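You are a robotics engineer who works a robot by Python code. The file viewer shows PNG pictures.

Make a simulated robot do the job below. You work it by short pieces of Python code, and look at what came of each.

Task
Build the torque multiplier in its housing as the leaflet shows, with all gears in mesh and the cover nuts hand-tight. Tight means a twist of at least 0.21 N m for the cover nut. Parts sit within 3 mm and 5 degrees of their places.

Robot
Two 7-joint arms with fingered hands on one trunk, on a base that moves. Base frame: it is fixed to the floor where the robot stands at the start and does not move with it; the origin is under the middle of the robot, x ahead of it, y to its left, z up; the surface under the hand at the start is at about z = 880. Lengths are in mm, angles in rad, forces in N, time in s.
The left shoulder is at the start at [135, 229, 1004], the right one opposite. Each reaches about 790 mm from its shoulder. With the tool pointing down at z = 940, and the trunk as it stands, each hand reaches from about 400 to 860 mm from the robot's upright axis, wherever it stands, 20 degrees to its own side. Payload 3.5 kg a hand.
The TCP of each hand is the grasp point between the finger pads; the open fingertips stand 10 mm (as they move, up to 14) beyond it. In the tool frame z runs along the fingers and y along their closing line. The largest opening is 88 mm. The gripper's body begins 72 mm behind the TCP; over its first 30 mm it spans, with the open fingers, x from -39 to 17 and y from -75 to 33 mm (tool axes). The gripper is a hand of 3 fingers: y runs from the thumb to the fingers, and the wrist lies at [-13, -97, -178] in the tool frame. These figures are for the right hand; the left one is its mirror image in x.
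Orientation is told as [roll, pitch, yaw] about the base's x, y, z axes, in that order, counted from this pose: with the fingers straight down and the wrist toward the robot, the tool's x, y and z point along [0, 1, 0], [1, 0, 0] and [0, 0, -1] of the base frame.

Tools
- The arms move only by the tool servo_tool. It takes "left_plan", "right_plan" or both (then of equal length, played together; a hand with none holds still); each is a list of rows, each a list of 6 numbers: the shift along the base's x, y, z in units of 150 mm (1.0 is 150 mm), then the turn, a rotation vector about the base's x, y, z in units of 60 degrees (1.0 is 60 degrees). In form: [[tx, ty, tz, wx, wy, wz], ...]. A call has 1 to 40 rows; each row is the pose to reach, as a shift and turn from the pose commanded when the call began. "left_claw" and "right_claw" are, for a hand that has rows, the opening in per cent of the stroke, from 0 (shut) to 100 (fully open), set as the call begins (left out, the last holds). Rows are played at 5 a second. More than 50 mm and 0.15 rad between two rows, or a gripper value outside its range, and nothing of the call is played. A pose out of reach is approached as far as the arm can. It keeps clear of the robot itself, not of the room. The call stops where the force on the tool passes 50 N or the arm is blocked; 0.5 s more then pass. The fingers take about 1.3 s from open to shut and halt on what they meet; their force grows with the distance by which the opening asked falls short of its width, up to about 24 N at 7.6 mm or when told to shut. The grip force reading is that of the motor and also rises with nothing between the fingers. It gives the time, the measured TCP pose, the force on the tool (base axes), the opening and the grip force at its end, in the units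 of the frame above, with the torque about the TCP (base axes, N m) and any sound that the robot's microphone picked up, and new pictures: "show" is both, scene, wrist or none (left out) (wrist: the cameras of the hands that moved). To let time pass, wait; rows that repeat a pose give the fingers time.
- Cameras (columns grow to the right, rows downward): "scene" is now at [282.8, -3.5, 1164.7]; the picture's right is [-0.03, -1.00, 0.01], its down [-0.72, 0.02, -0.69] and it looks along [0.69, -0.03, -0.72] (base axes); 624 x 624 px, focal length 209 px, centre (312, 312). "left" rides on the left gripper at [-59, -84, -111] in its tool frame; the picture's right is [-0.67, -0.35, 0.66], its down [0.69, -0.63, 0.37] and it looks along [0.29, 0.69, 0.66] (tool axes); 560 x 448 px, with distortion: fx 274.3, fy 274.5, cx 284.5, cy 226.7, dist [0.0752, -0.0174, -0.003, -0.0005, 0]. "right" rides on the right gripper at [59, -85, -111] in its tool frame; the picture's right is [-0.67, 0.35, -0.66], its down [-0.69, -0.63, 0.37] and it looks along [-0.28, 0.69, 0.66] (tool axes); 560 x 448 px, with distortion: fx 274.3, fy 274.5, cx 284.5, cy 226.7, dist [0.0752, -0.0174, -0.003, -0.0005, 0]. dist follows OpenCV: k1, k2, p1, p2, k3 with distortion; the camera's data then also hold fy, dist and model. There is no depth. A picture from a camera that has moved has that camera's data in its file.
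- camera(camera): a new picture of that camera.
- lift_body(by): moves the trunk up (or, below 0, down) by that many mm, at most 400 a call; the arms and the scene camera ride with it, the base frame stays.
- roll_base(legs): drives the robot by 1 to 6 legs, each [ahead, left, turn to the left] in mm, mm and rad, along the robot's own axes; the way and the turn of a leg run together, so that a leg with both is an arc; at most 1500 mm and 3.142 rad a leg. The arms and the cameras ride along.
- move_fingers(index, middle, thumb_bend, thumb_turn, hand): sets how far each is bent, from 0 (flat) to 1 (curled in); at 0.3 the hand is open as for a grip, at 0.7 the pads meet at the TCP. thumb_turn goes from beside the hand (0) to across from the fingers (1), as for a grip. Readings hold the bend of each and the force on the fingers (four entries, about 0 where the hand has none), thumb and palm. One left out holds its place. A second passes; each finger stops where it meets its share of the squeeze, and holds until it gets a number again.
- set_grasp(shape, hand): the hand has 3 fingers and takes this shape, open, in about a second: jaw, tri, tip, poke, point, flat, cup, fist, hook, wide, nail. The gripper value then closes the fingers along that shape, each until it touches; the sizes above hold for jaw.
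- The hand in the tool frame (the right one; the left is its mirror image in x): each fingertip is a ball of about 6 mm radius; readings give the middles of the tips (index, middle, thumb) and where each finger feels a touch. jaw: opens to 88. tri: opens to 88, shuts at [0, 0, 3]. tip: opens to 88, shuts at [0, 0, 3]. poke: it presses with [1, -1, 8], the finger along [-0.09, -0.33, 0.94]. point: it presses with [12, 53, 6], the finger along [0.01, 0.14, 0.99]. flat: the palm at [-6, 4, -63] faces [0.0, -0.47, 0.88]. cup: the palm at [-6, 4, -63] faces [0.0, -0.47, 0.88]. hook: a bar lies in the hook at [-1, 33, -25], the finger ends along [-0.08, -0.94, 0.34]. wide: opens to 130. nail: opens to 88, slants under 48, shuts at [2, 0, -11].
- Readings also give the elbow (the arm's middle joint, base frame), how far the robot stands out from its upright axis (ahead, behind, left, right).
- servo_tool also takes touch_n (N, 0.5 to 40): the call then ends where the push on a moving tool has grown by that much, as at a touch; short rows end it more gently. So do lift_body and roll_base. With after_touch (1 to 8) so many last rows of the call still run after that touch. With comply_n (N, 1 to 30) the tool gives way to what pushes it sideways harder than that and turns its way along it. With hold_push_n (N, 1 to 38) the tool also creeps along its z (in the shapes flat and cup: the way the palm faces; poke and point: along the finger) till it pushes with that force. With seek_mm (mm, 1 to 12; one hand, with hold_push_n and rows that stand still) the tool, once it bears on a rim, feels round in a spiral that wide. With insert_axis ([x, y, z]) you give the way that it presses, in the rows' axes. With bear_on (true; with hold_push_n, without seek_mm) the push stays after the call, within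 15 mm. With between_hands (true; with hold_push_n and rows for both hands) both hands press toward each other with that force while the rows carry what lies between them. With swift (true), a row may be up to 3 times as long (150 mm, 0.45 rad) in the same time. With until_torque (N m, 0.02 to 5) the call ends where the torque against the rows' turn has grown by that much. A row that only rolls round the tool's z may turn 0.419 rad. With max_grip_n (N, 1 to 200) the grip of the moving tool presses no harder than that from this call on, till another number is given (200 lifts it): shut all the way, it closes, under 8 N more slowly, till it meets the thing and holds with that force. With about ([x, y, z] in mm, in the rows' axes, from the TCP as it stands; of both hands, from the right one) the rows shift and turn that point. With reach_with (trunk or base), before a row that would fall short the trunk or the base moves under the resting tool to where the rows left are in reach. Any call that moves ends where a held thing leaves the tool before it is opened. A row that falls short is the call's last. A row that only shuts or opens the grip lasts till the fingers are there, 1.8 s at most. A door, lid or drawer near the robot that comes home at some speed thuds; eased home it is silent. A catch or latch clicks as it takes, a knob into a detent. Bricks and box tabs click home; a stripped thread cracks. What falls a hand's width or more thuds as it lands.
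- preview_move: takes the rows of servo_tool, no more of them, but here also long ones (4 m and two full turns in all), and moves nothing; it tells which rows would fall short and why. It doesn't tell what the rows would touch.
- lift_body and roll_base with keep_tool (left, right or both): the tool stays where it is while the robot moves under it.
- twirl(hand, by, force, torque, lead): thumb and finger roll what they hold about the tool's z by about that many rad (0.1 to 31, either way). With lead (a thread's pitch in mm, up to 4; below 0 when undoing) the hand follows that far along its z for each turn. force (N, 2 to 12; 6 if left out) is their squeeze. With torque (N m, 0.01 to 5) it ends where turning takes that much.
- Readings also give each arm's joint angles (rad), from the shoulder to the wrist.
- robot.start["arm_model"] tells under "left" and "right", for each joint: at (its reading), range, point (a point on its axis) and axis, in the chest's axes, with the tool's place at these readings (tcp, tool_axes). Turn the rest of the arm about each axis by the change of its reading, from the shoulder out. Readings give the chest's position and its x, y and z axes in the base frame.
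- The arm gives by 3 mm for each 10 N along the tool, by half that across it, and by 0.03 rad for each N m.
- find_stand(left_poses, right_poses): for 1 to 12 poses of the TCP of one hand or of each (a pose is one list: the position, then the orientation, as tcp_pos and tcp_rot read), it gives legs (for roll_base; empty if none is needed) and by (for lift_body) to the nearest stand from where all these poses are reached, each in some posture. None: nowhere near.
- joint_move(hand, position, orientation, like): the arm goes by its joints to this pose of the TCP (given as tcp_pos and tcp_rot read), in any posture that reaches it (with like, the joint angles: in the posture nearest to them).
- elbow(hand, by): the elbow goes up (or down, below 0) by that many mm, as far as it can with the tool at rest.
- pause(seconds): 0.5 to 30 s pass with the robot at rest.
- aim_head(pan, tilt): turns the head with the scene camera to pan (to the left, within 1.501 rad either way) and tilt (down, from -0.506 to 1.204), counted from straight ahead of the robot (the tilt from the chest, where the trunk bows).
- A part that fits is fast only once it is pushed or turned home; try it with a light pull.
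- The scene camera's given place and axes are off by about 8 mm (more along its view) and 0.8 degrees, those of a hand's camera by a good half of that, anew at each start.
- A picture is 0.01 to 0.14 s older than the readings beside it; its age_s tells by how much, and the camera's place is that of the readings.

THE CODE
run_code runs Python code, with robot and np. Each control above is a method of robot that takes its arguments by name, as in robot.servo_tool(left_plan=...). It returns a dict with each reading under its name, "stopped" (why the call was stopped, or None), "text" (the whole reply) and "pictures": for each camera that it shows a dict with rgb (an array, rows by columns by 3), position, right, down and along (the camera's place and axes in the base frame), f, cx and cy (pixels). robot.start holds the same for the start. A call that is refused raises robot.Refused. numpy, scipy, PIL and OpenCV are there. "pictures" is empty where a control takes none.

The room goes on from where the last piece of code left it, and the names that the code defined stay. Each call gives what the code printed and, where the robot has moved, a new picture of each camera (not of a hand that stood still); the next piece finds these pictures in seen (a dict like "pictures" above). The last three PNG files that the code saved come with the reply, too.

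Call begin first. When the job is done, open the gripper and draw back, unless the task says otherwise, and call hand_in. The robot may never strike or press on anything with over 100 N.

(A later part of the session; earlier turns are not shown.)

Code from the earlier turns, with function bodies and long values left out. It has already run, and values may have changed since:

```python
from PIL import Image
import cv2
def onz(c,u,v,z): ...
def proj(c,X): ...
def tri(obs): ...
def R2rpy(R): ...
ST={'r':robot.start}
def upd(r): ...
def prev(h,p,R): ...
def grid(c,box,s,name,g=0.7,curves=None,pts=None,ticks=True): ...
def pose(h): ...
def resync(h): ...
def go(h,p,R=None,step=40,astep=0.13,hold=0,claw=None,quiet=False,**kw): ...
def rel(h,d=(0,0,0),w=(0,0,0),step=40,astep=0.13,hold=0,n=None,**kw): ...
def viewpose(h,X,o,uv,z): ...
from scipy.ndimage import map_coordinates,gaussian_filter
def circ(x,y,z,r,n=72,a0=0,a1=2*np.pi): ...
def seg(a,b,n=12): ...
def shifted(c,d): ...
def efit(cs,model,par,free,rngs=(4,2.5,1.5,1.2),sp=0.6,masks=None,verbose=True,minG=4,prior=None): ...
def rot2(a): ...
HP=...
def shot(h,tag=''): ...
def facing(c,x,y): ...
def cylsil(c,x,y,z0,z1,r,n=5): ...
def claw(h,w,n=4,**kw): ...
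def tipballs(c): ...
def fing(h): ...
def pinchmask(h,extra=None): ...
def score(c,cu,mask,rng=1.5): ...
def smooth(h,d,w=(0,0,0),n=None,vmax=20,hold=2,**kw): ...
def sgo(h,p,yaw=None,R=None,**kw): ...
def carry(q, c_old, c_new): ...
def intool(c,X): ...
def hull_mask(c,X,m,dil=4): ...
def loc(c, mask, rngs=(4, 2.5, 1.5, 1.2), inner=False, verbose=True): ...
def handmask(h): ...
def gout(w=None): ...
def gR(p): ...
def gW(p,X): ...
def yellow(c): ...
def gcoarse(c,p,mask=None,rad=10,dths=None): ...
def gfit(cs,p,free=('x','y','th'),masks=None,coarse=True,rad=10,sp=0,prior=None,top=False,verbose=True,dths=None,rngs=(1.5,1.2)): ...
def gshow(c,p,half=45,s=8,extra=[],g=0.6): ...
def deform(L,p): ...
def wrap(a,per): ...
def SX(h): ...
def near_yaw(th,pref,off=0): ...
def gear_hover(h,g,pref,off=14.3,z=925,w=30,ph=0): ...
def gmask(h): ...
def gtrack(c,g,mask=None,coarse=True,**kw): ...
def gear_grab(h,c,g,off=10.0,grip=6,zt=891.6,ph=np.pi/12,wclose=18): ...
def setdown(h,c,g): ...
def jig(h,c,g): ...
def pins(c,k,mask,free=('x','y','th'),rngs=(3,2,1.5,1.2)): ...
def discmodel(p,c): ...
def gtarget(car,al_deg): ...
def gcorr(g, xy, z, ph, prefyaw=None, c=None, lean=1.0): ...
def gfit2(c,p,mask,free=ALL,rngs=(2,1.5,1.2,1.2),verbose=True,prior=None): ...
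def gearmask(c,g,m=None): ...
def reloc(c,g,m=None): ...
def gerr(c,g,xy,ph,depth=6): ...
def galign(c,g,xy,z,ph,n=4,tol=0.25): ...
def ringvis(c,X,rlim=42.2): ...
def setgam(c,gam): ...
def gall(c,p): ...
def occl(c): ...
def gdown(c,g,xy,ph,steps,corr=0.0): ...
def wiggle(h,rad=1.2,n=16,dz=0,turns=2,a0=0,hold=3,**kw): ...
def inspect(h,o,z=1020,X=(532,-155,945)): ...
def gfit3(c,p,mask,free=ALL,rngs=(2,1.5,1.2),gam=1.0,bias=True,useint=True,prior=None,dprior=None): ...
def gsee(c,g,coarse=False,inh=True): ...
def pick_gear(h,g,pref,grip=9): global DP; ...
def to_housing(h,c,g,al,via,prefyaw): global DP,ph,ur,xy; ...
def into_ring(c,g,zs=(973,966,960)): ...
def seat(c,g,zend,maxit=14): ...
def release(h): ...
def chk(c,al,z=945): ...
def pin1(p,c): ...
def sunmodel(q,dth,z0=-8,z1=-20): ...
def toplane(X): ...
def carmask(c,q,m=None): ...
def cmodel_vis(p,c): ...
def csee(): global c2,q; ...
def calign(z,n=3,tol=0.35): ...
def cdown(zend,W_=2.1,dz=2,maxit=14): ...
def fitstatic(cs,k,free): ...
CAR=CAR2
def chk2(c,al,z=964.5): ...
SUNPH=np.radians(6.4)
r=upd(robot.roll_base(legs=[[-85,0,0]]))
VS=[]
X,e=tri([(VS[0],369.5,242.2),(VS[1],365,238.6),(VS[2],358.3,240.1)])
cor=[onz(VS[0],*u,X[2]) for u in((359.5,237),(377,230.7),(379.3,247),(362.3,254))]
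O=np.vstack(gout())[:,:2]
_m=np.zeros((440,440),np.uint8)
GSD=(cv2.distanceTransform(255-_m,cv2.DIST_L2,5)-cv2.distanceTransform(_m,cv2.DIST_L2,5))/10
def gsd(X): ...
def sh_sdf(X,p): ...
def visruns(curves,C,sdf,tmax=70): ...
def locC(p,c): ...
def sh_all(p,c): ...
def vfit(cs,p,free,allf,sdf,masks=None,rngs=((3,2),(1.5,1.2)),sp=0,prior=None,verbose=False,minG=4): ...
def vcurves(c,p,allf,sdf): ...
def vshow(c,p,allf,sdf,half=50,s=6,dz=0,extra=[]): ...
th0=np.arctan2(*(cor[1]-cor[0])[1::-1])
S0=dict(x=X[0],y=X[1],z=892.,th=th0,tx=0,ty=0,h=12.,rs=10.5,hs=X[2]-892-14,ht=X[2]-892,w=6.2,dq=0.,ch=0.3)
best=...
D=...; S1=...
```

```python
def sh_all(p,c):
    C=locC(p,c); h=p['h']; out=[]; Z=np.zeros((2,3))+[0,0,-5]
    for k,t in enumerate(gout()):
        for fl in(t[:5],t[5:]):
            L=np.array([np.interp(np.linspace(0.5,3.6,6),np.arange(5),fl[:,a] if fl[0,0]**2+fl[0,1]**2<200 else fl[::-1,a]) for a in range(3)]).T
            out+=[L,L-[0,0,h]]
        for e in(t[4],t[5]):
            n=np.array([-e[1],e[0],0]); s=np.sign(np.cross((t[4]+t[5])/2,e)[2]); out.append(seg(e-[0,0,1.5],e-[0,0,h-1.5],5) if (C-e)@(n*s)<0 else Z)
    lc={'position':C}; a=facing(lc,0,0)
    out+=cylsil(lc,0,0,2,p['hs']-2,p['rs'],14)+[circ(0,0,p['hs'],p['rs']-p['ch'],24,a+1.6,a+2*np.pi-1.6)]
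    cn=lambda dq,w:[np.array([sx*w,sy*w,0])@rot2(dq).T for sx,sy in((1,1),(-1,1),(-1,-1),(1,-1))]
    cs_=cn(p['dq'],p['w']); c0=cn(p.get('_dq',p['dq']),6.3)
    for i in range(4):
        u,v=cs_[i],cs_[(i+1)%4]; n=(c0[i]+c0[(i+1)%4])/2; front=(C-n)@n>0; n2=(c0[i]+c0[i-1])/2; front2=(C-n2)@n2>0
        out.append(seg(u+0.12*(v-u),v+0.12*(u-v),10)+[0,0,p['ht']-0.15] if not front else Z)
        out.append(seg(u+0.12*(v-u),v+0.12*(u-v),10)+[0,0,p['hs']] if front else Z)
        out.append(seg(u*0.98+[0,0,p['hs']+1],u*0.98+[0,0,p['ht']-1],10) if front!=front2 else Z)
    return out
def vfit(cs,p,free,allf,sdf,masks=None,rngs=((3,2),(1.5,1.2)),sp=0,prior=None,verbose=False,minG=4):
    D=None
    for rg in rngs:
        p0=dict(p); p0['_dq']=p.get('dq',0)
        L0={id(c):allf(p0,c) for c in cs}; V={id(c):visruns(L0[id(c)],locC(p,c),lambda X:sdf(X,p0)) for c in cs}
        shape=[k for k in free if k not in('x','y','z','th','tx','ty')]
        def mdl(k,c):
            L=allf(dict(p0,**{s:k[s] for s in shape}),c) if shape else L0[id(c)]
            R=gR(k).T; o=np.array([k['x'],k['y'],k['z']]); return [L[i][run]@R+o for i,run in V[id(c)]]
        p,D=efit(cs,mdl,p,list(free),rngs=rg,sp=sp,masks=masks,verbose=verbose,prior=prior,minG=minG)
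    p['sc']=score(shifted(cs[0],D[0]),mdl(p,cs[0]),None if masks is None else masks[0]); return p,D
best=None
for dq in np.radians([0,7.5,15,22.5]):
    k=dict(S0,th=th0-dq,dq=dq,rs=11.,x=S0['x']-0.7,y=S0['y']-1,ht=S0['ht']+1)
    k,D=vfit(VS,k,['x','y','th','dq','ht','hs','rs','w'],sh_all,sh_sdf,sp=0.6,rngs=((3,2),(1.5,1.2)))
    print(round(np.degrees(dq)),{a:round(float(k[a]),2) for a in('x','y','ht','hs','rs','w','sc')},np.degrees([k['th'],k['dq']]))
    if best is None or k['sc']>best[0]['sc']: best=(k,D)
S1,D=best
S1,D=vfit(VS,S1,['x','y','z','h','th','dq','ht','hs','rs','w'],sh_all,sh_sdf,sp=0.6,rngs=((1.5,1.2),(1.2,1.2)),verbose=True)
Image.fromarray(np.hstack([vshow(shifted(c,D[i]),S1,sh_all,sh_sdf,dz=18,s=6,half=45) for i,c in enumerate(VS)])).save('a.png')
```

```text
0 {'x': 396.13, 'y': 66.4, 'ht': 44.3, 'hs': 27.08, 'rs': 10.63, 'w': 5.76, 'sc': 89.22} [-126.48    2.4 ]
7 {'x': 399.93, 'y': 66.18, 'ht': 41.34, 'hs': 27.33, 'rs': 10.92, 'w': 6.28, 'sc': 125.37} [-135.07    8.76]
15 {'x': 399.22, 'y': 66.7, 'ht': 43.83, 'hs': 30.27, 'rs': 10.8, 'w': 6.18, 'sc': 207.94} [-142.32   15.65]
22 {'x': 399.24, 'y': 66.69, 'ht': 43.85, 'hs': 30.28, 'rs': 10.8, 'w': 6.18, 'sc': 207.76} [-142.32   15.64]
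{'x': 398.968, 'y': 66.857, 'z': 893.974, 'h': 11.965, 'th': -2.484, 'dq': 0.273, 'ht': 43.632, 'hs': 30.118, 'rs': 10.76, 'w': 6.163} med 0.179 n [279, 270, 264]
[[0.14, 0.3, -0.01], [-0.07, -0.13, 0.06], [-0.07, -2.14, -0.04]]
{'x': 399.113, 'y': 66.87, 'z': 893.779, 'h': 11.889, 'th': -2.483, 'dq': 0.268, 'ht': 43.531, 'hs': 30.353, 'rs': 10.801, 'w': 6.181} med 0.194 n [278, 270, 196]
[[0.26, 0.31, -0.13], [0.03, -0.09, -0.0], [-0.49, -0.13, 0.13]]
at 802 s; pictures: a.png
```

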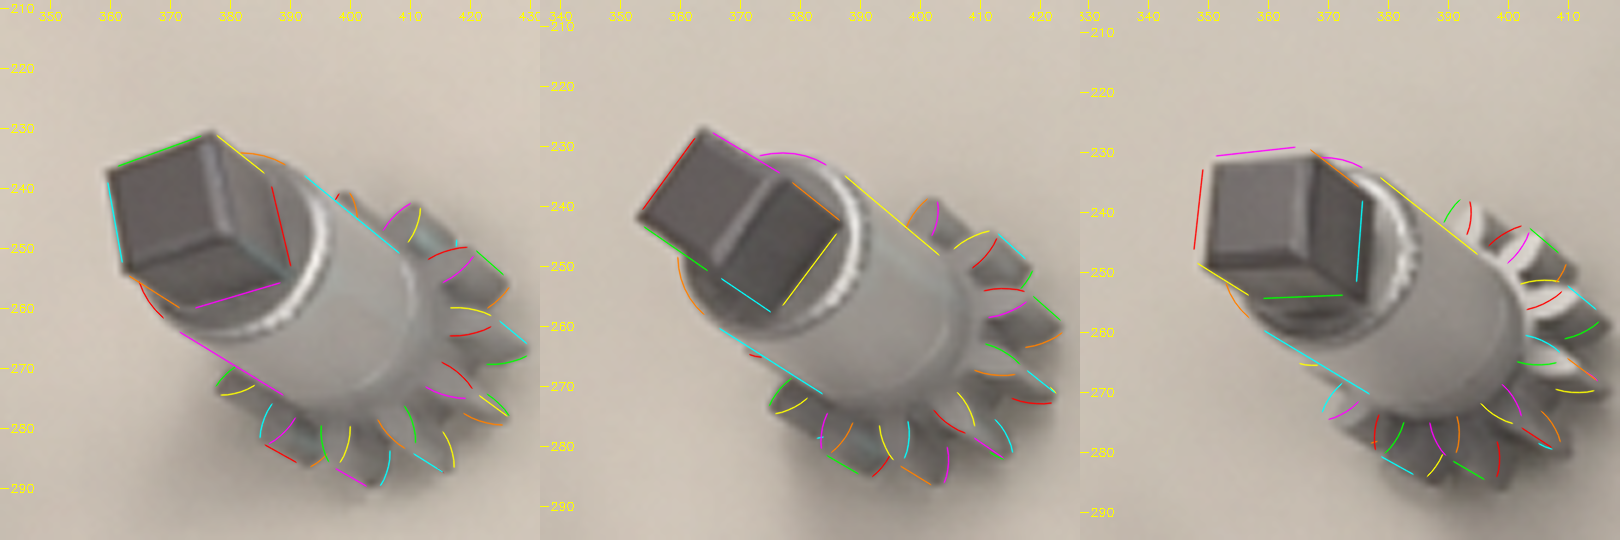

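```python
S=dict(S1,z=892.3,dq=np.radians(15),th=S1['th']+S1['dq']-np.radians(15),h=12.,rs=10.85,w=6.2,hs=30.2,ht=43.6,x=399.3,y=66.7)
def ssee(c,s,free=('x','y','z','th'),mask=None,rngs=((4,2.5),(1.5,1.2)),prior=None,verbose=True):
    k,_=vfit([c],s,free,sh_all,sh_sdf,masks=[pinchmask(c['hand']) if mask is None else mask],rngs=rngs,prior=prior)
    if verbose: print('  shaft sc',round(k['sc']),np.round([k['x'],k['y'],k['z']],2),'th',round(np.degrees(k['th']),1),'tilt',np.degrees([k['tx'],k['ty']]).round(1),'top in tool',intool(c,gW(k,np.array([[0,0,k['ht']]]))[0]).round(2))
    return k
yaw=S['th']+S['dq']+np.pi/2; print(np.degrees(yaw))
go('left',[S['x'],S['y'],975],[0,0,yaw],quiet=True); claw('left',27,4)
rel('left',[0,0,-22],step=8,hold=2,quiet=True); c=shot('left'); s=ssee(c,S,mask=handmask('left'),prior={'z':(892,0.7)}); fing('left')
Image.fromarray(vshow(c,s,sh_all,sh_sdf,dz=22,s=7,half=60,extra=tipballs(c))).save('a.png')
```

```text
-36.9213759863378
  shaft sc 158 [399.18  67.25 893.54] th -142.2 tilt [0. 0.] top in tool [-0.35  0.34 14.86]
  tips [[0.0, 20.6, 3.6], [7.6, -2.8, -39.7], [0.1, -20.0, 2.7]] ff [0.1, 0.0, 0.0, 0.0, 0.1, 0.0] w 27.1 gf 0.1 meanF [-0.06, 0.1, -0.19]
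at 806 s; pictures: scene, left, a.png
```

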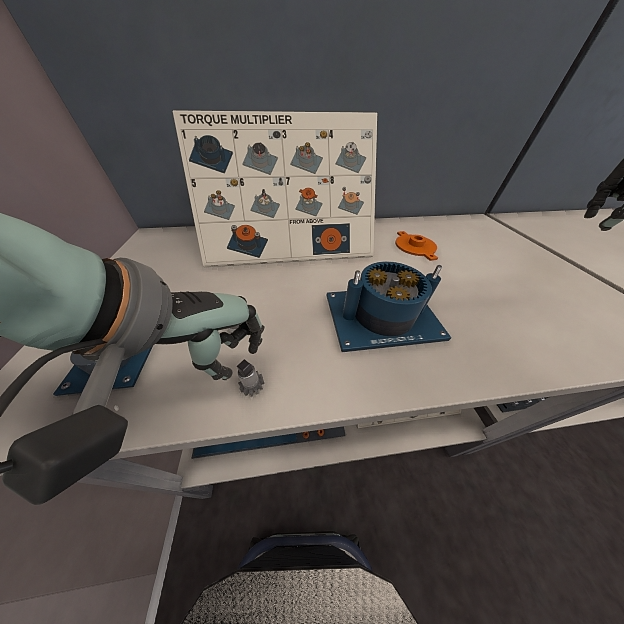

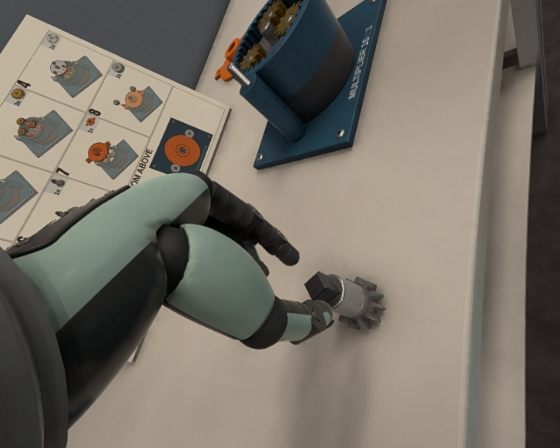

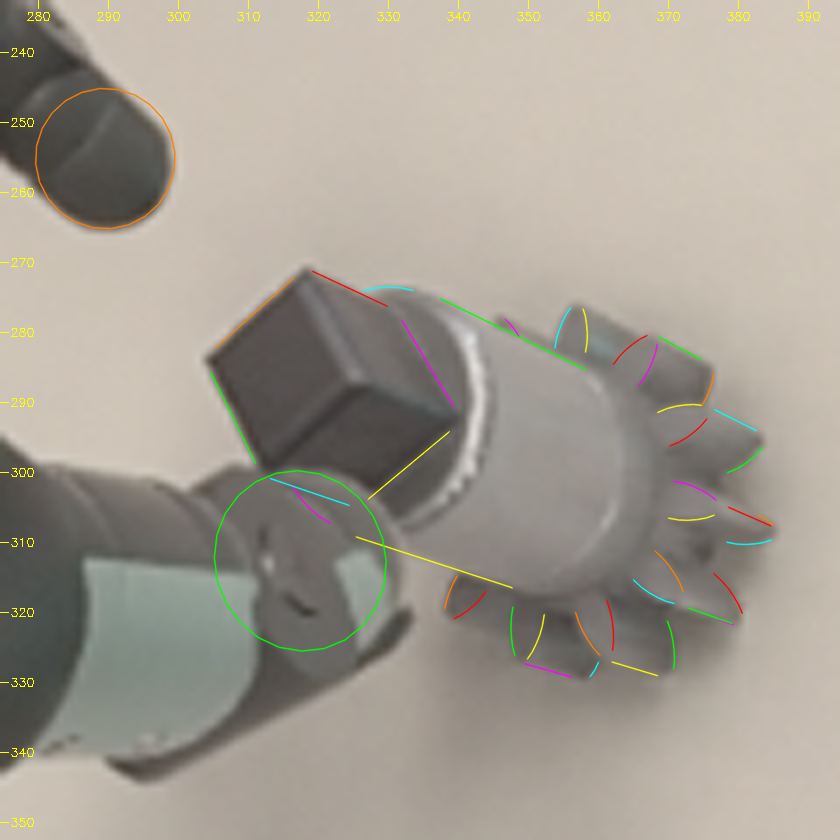

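```python
rel('left',[0,0,-17.5],step=5,hold=2,touch_n=3,quiet=True); c=shot('left'); s=ssee(c,s,mask=gmask('left'),prior={'z':(892,0.3)})
t=intool(c,gW(s,np.array([[0,0,s['ht']]]))[0]); d=c['R']@(t-[0,0.5,-2.3]); print(d)
rel('left',d,hold=2,touch_n=3,quiet=True); c=shot('left'); s=ssee(c,s,mask=gmask('left'),prior={'z':(892,0.3)}); fing('left')
Image.fromarray(vshow(c,s,sh_all,sh_sdf,dz=22,s=7,half=60,extra=tipballs(c))).save('a.png')
```

```text
shaft sc 128 [398.36  67.65 893.33] th -142.2 tilt [0. 0.] top in tool [-0.84 -0.25 -2.69]
[-1.1  -0.23  0.4 ]
  shaft sc 126 [397.4   67.81 893.99] th -142.0 tilt [0. 0.] top in tool [ 0.76  0.18 -2.46]
  tips [[0.0, 20.6, 3.6], [7.6, -2.8, -39.7], [0.1, -20.0, 2.7]] ff [0.0, 0.0, 0.1, 0.0, 0.0, 0.0] w 27.1 gf 0.1 meanF [-0.01, -0.11, 0.36]
at 808 s; pictures: scene, left, a.png
```

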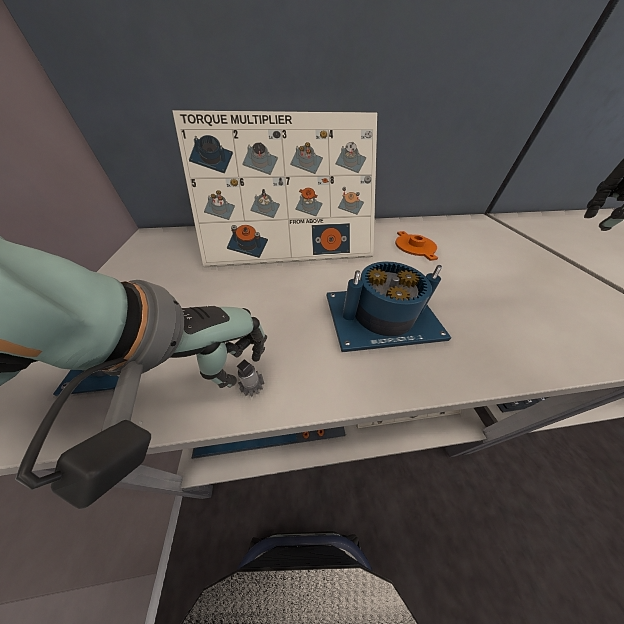

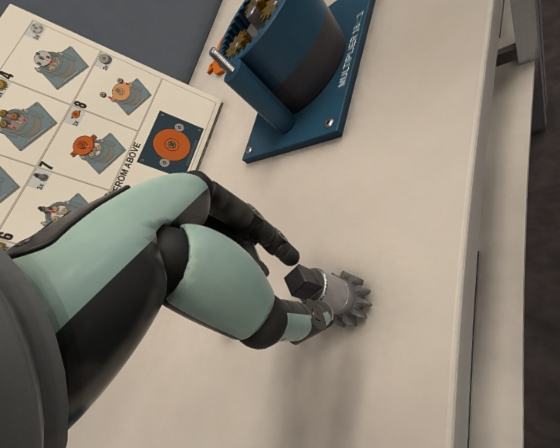

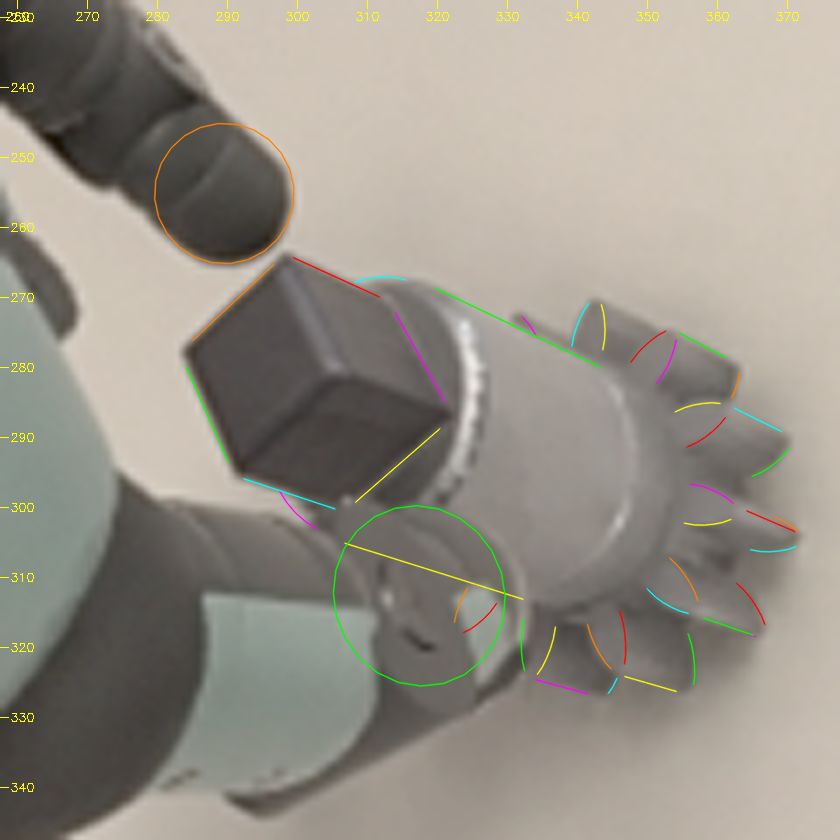

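```python
rel('left',c['R']@np.array([1.1,0.3,1.0]),hold=2,touch_n=3,quiet=True); c=shot('left'); s=ssee(c,s,mask=gmask('left'),prior={'z':(892,0.3)})
claw('left',0,10,max_grip_n=9); upd(robot.pause(seconds=1)); fing('left')
c=shot('left'); s=ssee(c,s); a=vshow(c,s,sh_all,sh_sdf,dz=22,s=7,half=60)
smooth('left',[0,0,6],vmax=3,hold=4,quiet=True); fing('left')
c3=shot('left'); s=ssee(c3,carry(s,c,c3),('x','y','z','th','tx','ty')); c=c3
Image.fromarray(np.hstack([a,vshow(c,s,sh_all,sh_sdf,dz=22,s=7,half=60)])).save('a.png')
```

```text
shaft sc 126 [397.86  67.37 893.17] th -142.1 tilt [0. 0.] top in tool [-0.25 -0.05 -3.01]
  tips [[-0.1, 9.0, 4.1], [6.9, -0.7, -48.1], [-0.3, -10.5, 2.7]] ff [9.7, 0.0, 0.0, 0.0, 9.1, 0.0] w 5.5 gf 9.0 meanF [0.34, -0.66, 0.59]
  shaft sc 129 [396.3   68.06 894.08] th -142.8 tilt [0. 0.] top in tool [-0.74 -1.72 -3.88]
  tips [[-0.1, 9.0, 4.1], [6.9, -0.7, -48.1], [-0.3, -10.5, 2.7]] ff [9.1, 0.0, 0.0, 0.0, 9.2, 0.0] w 5.4 gf 9.0 meanF [0.13, 0.03, -1.27]
  shaft sc 118 [396.62  68.97 899.76] th -143.2 tilt [0.1 0.9] top in tool [-0.3  -1.52 -3.13]
at 815 s; pictures: scene, left, a.png
```

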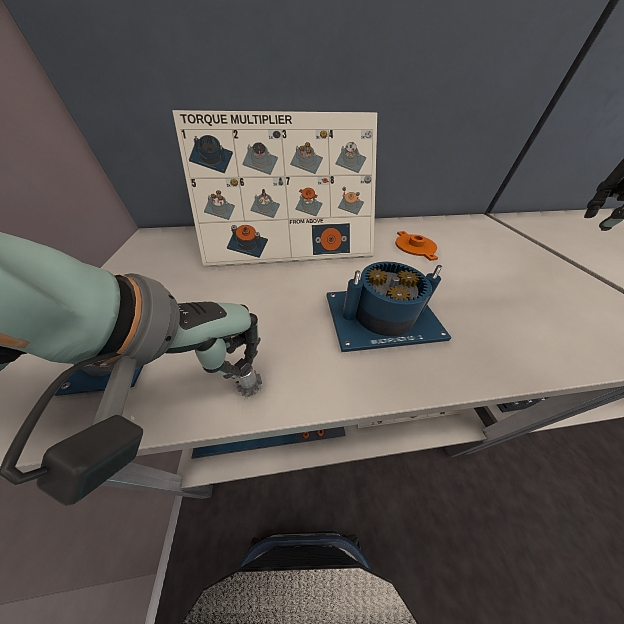

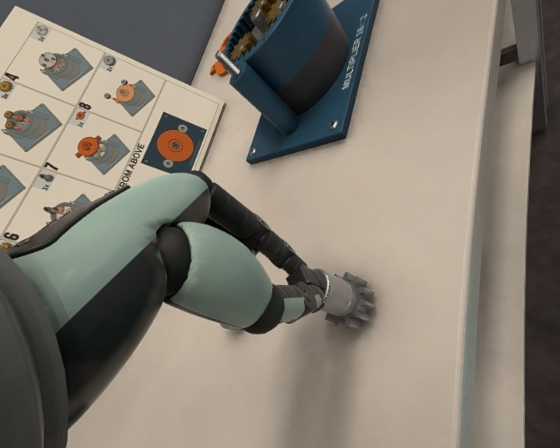

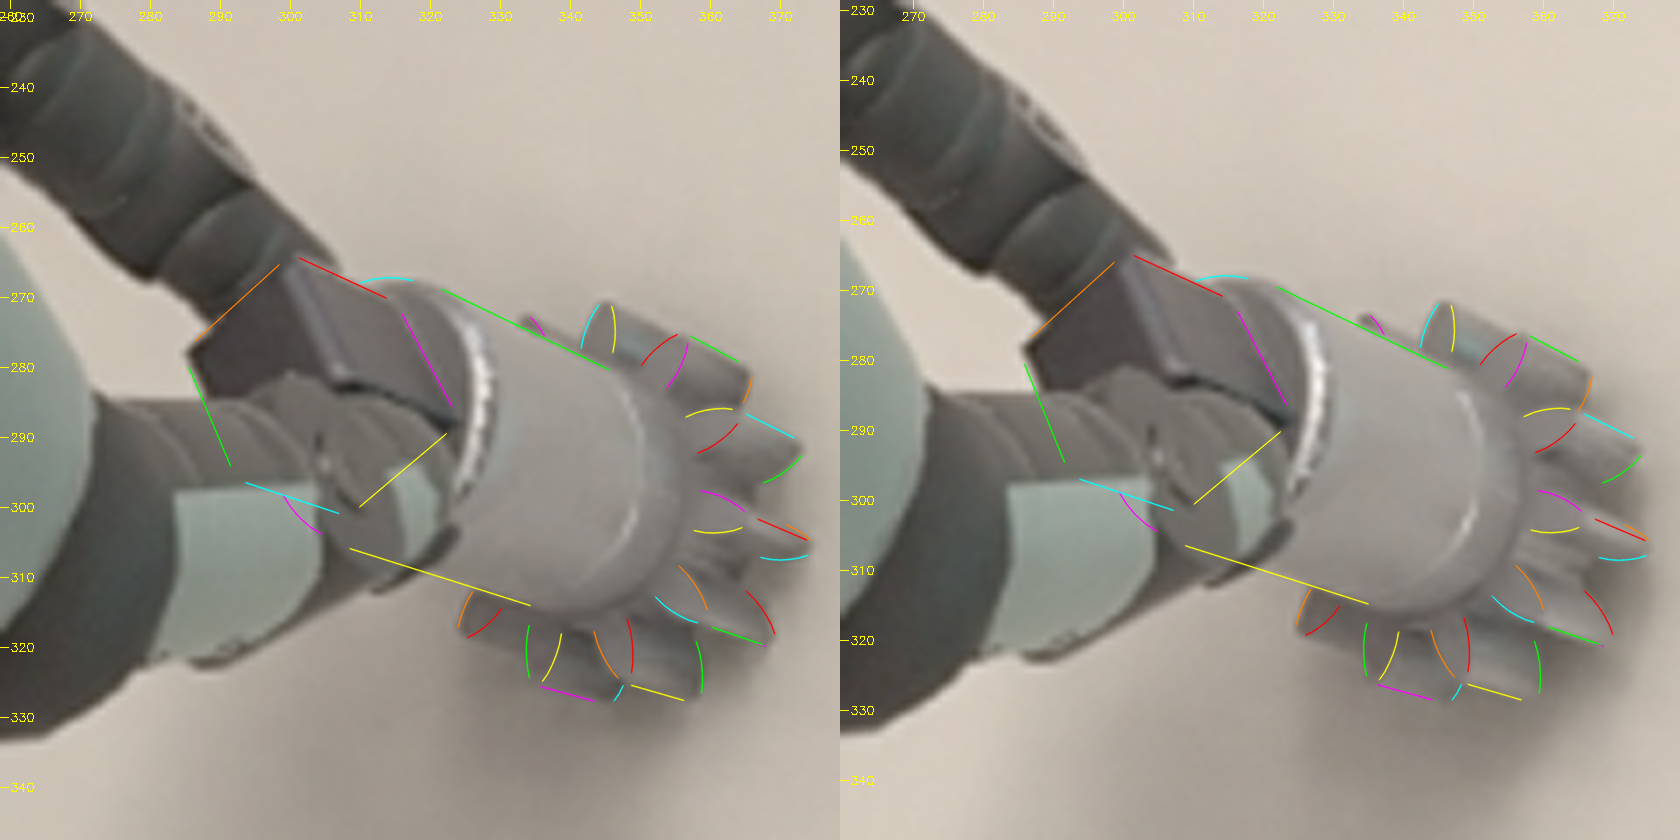

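```python
SC=np.array([CAR['x'],CAR['y']])
def shtrack(c,s,inh=True,tilt=True):
    h=c['hand']; c3=shot(h); k=carry(s,c,c3)
    if inh:
        m=hull_mask(c3,gW(k,np.vstack([circ(0,0,0,17.5),circ(0,0,-12,17.5),circ(0,0,44,9)])),handmask(h),2)
        cl=loc(c3,m,verbose=False); k=carry(k,c3,cl); c3=cl
    v=np.array([k['x'],k['y'],k['z']])-c3['position']; v/=np.linalg.norm(v)
    k0=dict(k,x=k['x']-1.5*v[0],y=k['y']-1.5*v[1],z=k['z']-1.5*v[2])
    k,_=vfit([c3],k0,('x','y','z','th','tx','ty') if tilt else('x','y','z','th'),sh_all,sh_sdf,masks=[pinchmask(h)],rngs=((3,2),(1.5,1.2)))
    X=np.array([k['x'],k['y'],k['z']]); d=np.linalg.norm(X-c3['position']); v=(X-c3['position'])/d; k['dist']=d
    X=c3['position']+v*(SD if SD else d+1.5); k.update(x=X[0],y=X[1],z=X[2])
    r=ST['r']; B=gW(k,np.array([[0,0,-12.]]))[0]
    print('  sc',round(k['sc']),'err',(B[:2]-SC).round(2),'zb',B[2].round(2),'ph',round(np.degrees(wrap(k['th']-SUNPH,np.pi/6)),1),'tilt',np.degrees([k['tx'],k['ty']]).round(1),'dist',round(d,1),'top',intool(c3,gW(k,np.array([[0,0,k['ht']]]))[0]).round(1),'F',r.get(h+'_mean force'),'ff',r[h+'_finger forces'][0],r[h+'_finger forces'][4])
    return c3,k
SD=None
X=np.array([s['x'],s['y'],s['z']]); d=np.linalg.norm(X-c['position']); print(d); X=c['position']+(X-c['position'])*(d+1.5)/d; s.update(x=X[0],y=X[1],z=X[2])
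smooth('left',[0,0,1050-pose('left')[0][2]],vmax=14,quiet=True); c,s=shtrack(c,s,False)
yaw=R2rpy(c['R'])[2]+wrap(SUNPH-s['th'],np.pi/6); print(np.degrees(yaw))
B=gW(s,np.array([[0,0,-12.]]))[0]; sgo('left',np.r_[SC-(B-c['p'])[:2],1050],yaw,vmax=18,quiet=True); c,s=shtrack(c,s,False)
smooth('left',[0,0,-20],vmax=6,hold=3,quiet=True,touch_n=3); c,s=shtrack(c,s)
Image.fromarray(vshow(c,s,sh_all,sh_sdf,dz=5,s=6,half=70,extra=[circ(*SC,969.4,5.7)])).save('a.png')
```

```text
182.2759830588924
  sc 156 err [-134.79  223.41] zb 994.67 ph 0.6 tilt [0.5 1.2] dist 183.2 top [ 0.4 -0.3 -1. ] F [-0.21, 0.03, -1.14] ff 9.0 9.0
-37.28584089130237
  sc 139 err [-1.24 -0.53] zb 997.51 ph -0.2 tilt [0.2 0.3] dist 178.9 top [-0.9 -3.  -4.5] F [-0.26, 0.13, -1.12] ff 9.0 9.0
  sc 139 err [-0.89 -1.25] zb 978.71 ph -0.2 tilt [0.6 0.7] dist 179.2 top [-1.  -2.4 -4.3] F [-0.26, 0.02, -1.23] ff 9.1 9.1
at 824 s; pictures: scene, left, a.png
```

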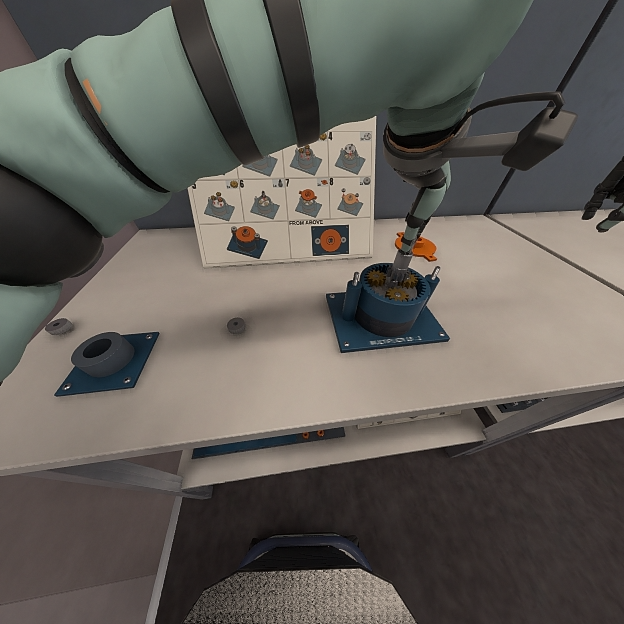

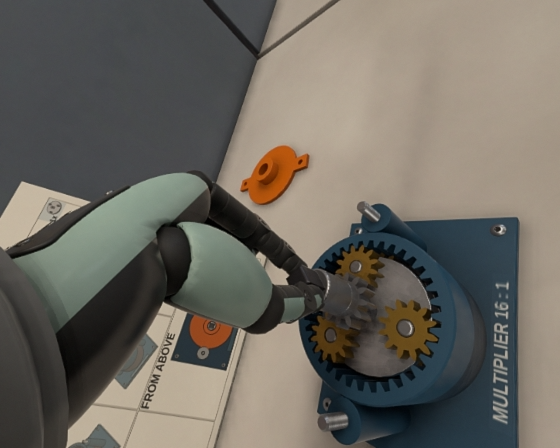

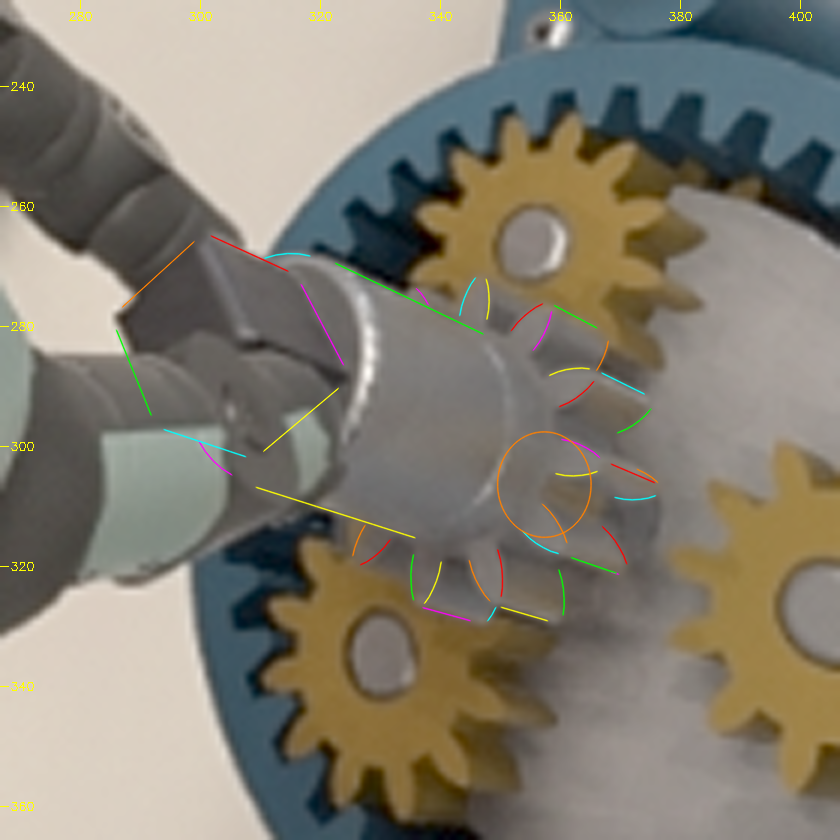

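```python
SD=184.0
c,s=shtrack(c,s)
def shalign(c,s,zb,n=3,tol=0.3):
    for i in range(n):
        B=gW(s,np.array([[0,0,-12.]]))[0]; dw=wrap(SUNPH-s['th'],np.pi/6); dw=dw if abs(dw)>np.radians(0.8) else 0
        r=rel(c['hand'],np.r_[SC,zb]-B,[0,0,dw],step=2,hold=3,touch_n=2.5,quiet=True); c,s=shtrack(c,s)
        if r['stopped'] or np.linalg.norm(gW(s,np.array([[0,0,-12.]]))[0][:2]-SC)<tol: break
    return c,s
c,s=shalign(c,s,972)
Image.fromarray(vshow(c,s,sh_all,sh_sdf,dz=5,s=6,half=70,extra=[circ(*SC,969.4,5.7)])).save('a.png')
```

```text
sc 136 err [ 0.92 -1.32] zb 975.87 ph -0.2 tilt [0.6 0.8] dist 179.0 top [ 0.1 -0.9 -1.4] F [-0.26, 0.02, -1.23] ff 9.1 9.1
  sc 133 err [ 0.   -0.07] zb 971.38 ph -0.0 tilt [0.8 0.8] dist 178.9 top [ 0.  -0.9 -1.4] F [-0.19, -0.34, -1.78] ff 9.0 9.0
at 826 s; pictures: scene, left, a.png
```

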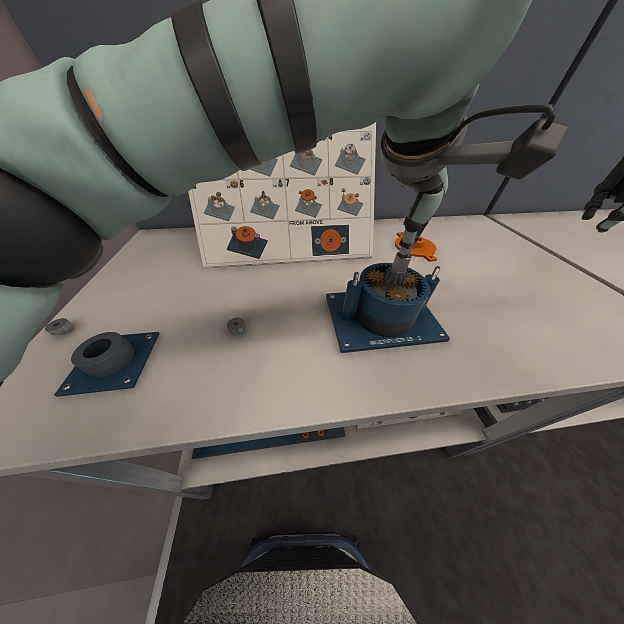

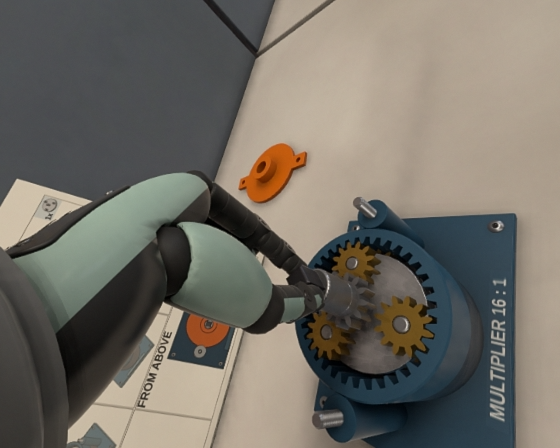

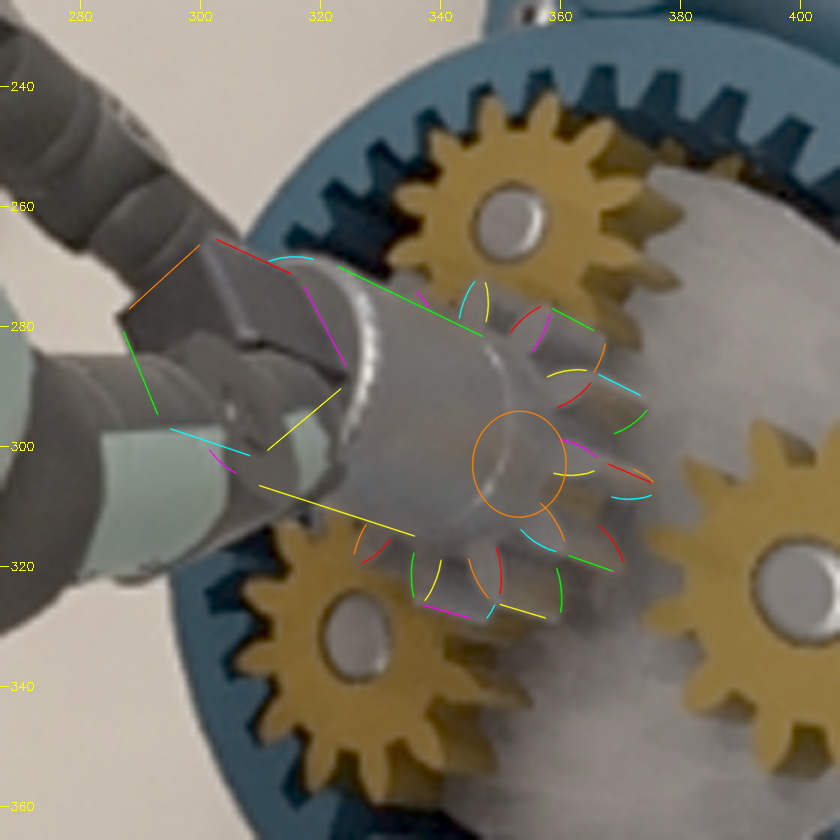

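```python
def shdown(c,s,zend,dz=1.5,maxit=16,corr=0.0):
    h=c['hand']
    for i in range(maxit):
        B=gW(s,np.array([[0,0,-12.]]))[0]
        if B[2]<zend+0.3: break
        e=B[:2]-SC; r=rel(h,[-corr*e[0],-corr*e[1],-min(dz,B[2]-zend)],n=2,hold=4,touch_n=2.5,quiet=True); c,s=shtrack(c,s)
        if r['stopped'] or r[h+'_mean force'][2]>-0.2 or np.hypot(s['tx'],s['ty'])>np.radians(3.5): break
    return c,s
c,s=shdown(c,s,960)
Image.fromarray(vshow(c,s,sh_all,sh_sdf,dz=5,s=6,half=70)).save('a.png')
```

```text
sc 135 err [0.02 0.13] zb 969.48 ph -0.2 tilt [0.7 0.7] dist 178.9 top [-0.  -0.9 -1.4] F [-0.1, 0.19, -1.33] ff 9.0 9.0
  sc 133 err [ 0.48 -0.55] zb 968.45 ph 0.5 tilt [0.4 0.8] dist 178.4 top [ 0.  -0.7 -1.5] F [0.15, -0.06, -1.37] ff 9.0 9.0
  sc 132 err [0.07 0.2 ] zb 967.49 ph 0.9 tilt [0.6 1. ] dist 178.7 top [-0.1 -0.3 -1.6] F [0.2, -0.29, -1.73] ff 9.0 8.8
  sc 133 err [ 0.08 -0.01] zb 965.45 ph 1.0 tilt [0.9 0.8] dist 178.5 top [-0.1 -0.4 -1.6] F [-0.4, -0.36, -1.32] ff 9.1 8.9
  sc 132 err [ 0.37 -0.24] zb 964.11 ph 1.0 tilt [0.6 1. ] dist 178.5 top [-0.  -0.5 -1.5] F [-0.17, -0.06, -1.44] ff 8.8 8.8
  sc 136 err [0.11 0.29] zb 963.14 ph 1.1 tilt [0.5 0.7] dist 179.3 top [-0.1 -0.5 -1.6] F [0.29, 0.09, -1.66] ff 8.9 8.8
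  sc 139 err [0.08 0.06] zb 961.2 ph 1.1 tilt [0.6 0.8] dist 179.4 top [-0.1 -0.5 -1.6] F [0.07, 0.08, -1.25] ff 8.9 8.8
  sc 133 err [0.1  0.05] zb 959.87 ph 1.0 tilt [1.  0.6] dist 179.2 top [-0.1 -0.6 -1.6] F [0.18, -0.21, -1.04] ff 8.9 8.8
at 837 s; pictures: scene, left, a.png
```

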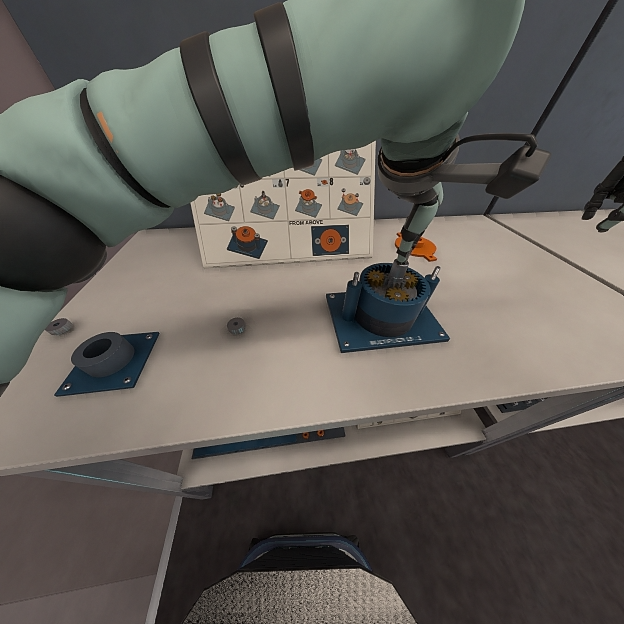

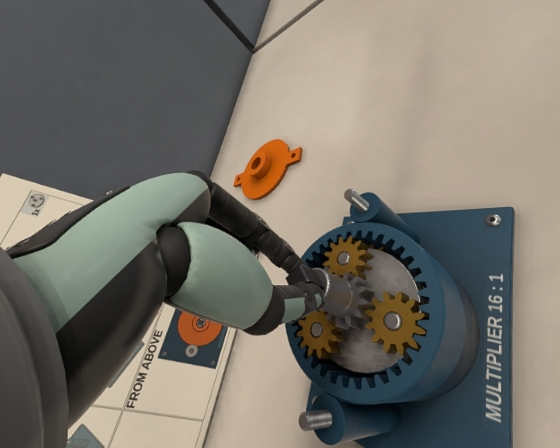

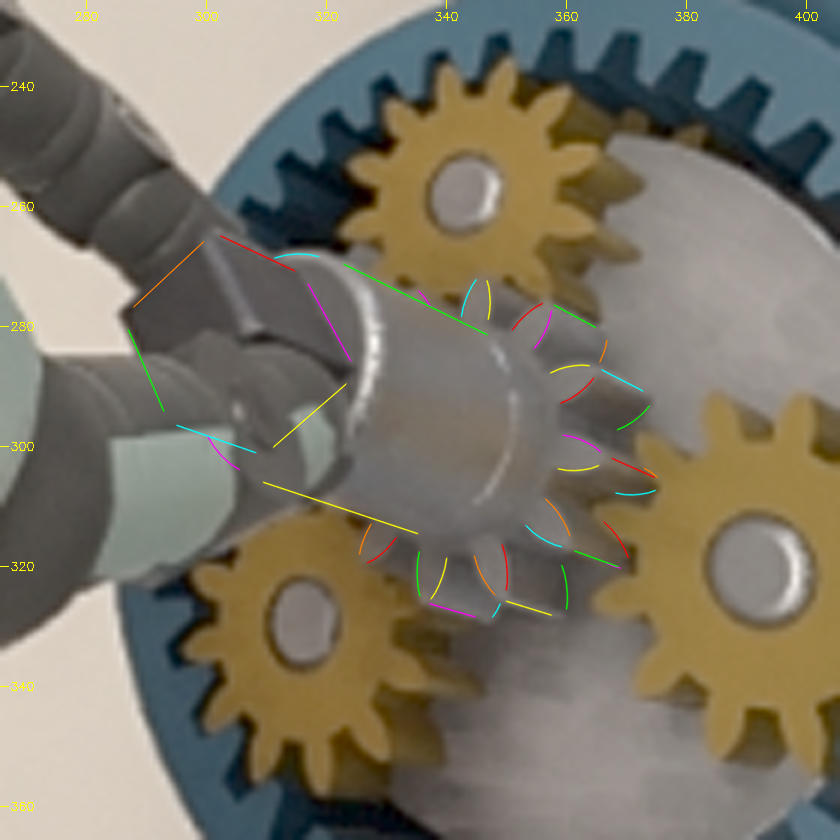

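```python
c,s=shdown(c,s,951,dz=1.8)
Image.fromarray(vshow(c,s,sh_all,sh_sdf,dz=5,s=6,half=70)).save('a.png')
```

```text
sc 141 err [0.27 0.14] zb 958.08 ph -0.8 tilt [ 0.1 -0. ] dist 178.3 top [ 0.2 -1.1 -1.8] F [0.4, -0.2, -1.27] ff 9.0 8.8
  sc 137 err [0.14 0.2 ] zb 956.22 ph -0.9 tilt [-0.4  0. ] dist 179.3 top [ 0.3 -1.1 -1.8] F [0.13, -0.12, -1.35] ff 9.0 8.8
  sc 135 err [0.26 0.28] zb 954.67 ph -0.8 tilt [0.3 0.4] dist 179.3 top [ 0.2 -1.  -1.7] F [0.19, -0.1, -1.5] ff 9.0 8.8
  sc 136 err [0.09 0.26] zb 952.82 ph 0.6 tilt [0.8 0.2] dist 180.8 top [-0.1 -0.8 -1.7] F [-0.16, 0.11, -1.76] ff 8.9 8.8
left t 844.3 pos [534.1, -154.2, 1006.2] rot [0.006, 0.003, -0.652] F [-0.8, 0.3, 0.4] M [0.0, -0.04, 0.02] w 8.4 gf 9.0 stop stopped in row 5 (left hand): the force on the tool changed by as much as was asked; the commanded pose now lies on the row's line, as far along as the tool got
  sc 136 err [0.27 0.05] zb 952.2 ph 0.6 tilt [ 0.  -0.1] dist 180.4 top [-0.1 -1.  -1.8] F [-0.52, -0.15, 0.73] ff 9.1 9.4
at 844 s; pictures: scene, left, a.png
```

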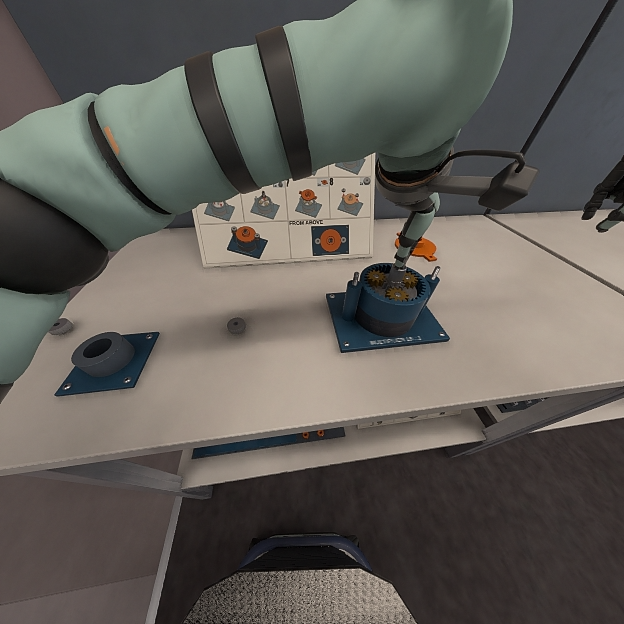

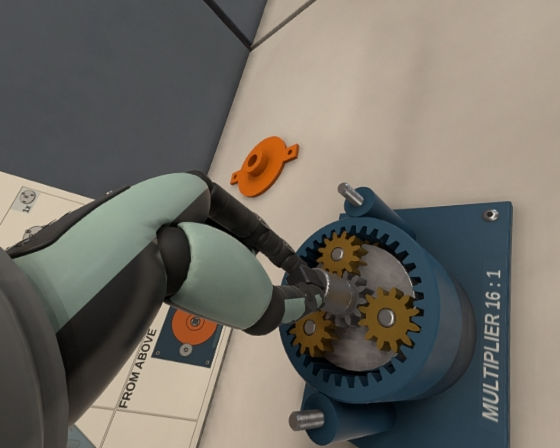

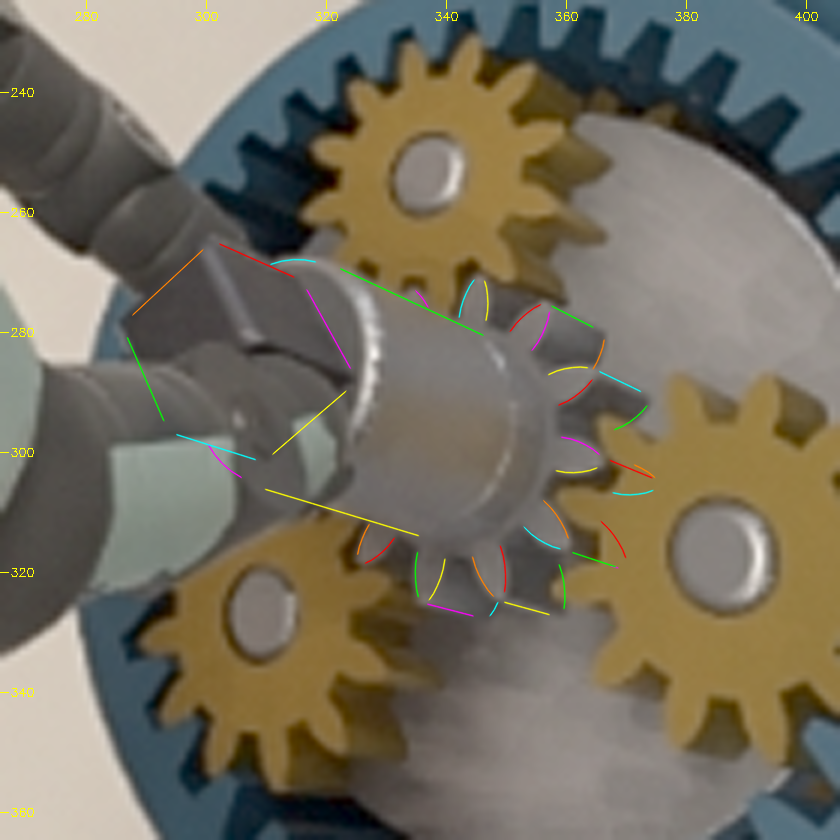

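```python
claw('left',27,7); fing('left')
r=rel('left',[0,0,25],step=5,touch_n=3,quiet=True); rel('left',[0,0,20],quiet=True)
c=inspect('left',[0,0,-0.6],1045,(532,-155,965)); SH=ssee(c,dict(s,x=SC[0],y=SC[1],z=964.5,tx=0,ty=0),('x','y','th'),mask=handmask('left'),rngs=((2,1.5),(1.2,1.2)))
print(SH['x']-HP['x'],SH['y']-HP['y']); PL=[chk2(c,a) for a in(-65,55,175)]
grid(c,(320,150,500,330),5,'a.png')
go('left',[500,230,1070],[0,0,-0.3],quiet=True)
```

```text
tips [[0.1, 18.7, 3.6], [7.0, -3.0, -39.6], [-0.5, -19.9, 2.9]] ff [0.0, 0.1, 0.1, 0.0, 0.1, 0.0] w 25.5 gf 0.1 meanF [-0.1, -0.07, 0.09]
  shaft sc 178 [ 532.06 -154.78  964.5 ] th -143.0 tilt [0. 0.] top in tool [-53.06  20.88  36.55]
0.2640982489489261 0.22256887418933502
-65 [-0.1   0.28] ph -0.3 al -64.7 sun 8.6 182 0.21
55 [0.19 0.47] ph 0.1 al 55.4 sun 5.6 223 0.15
175 [-0.47  0.21] ph 0.1 al 174.9 sun 5.1 216 0.13
at 852 s; pictures: scene, left, a.png
```

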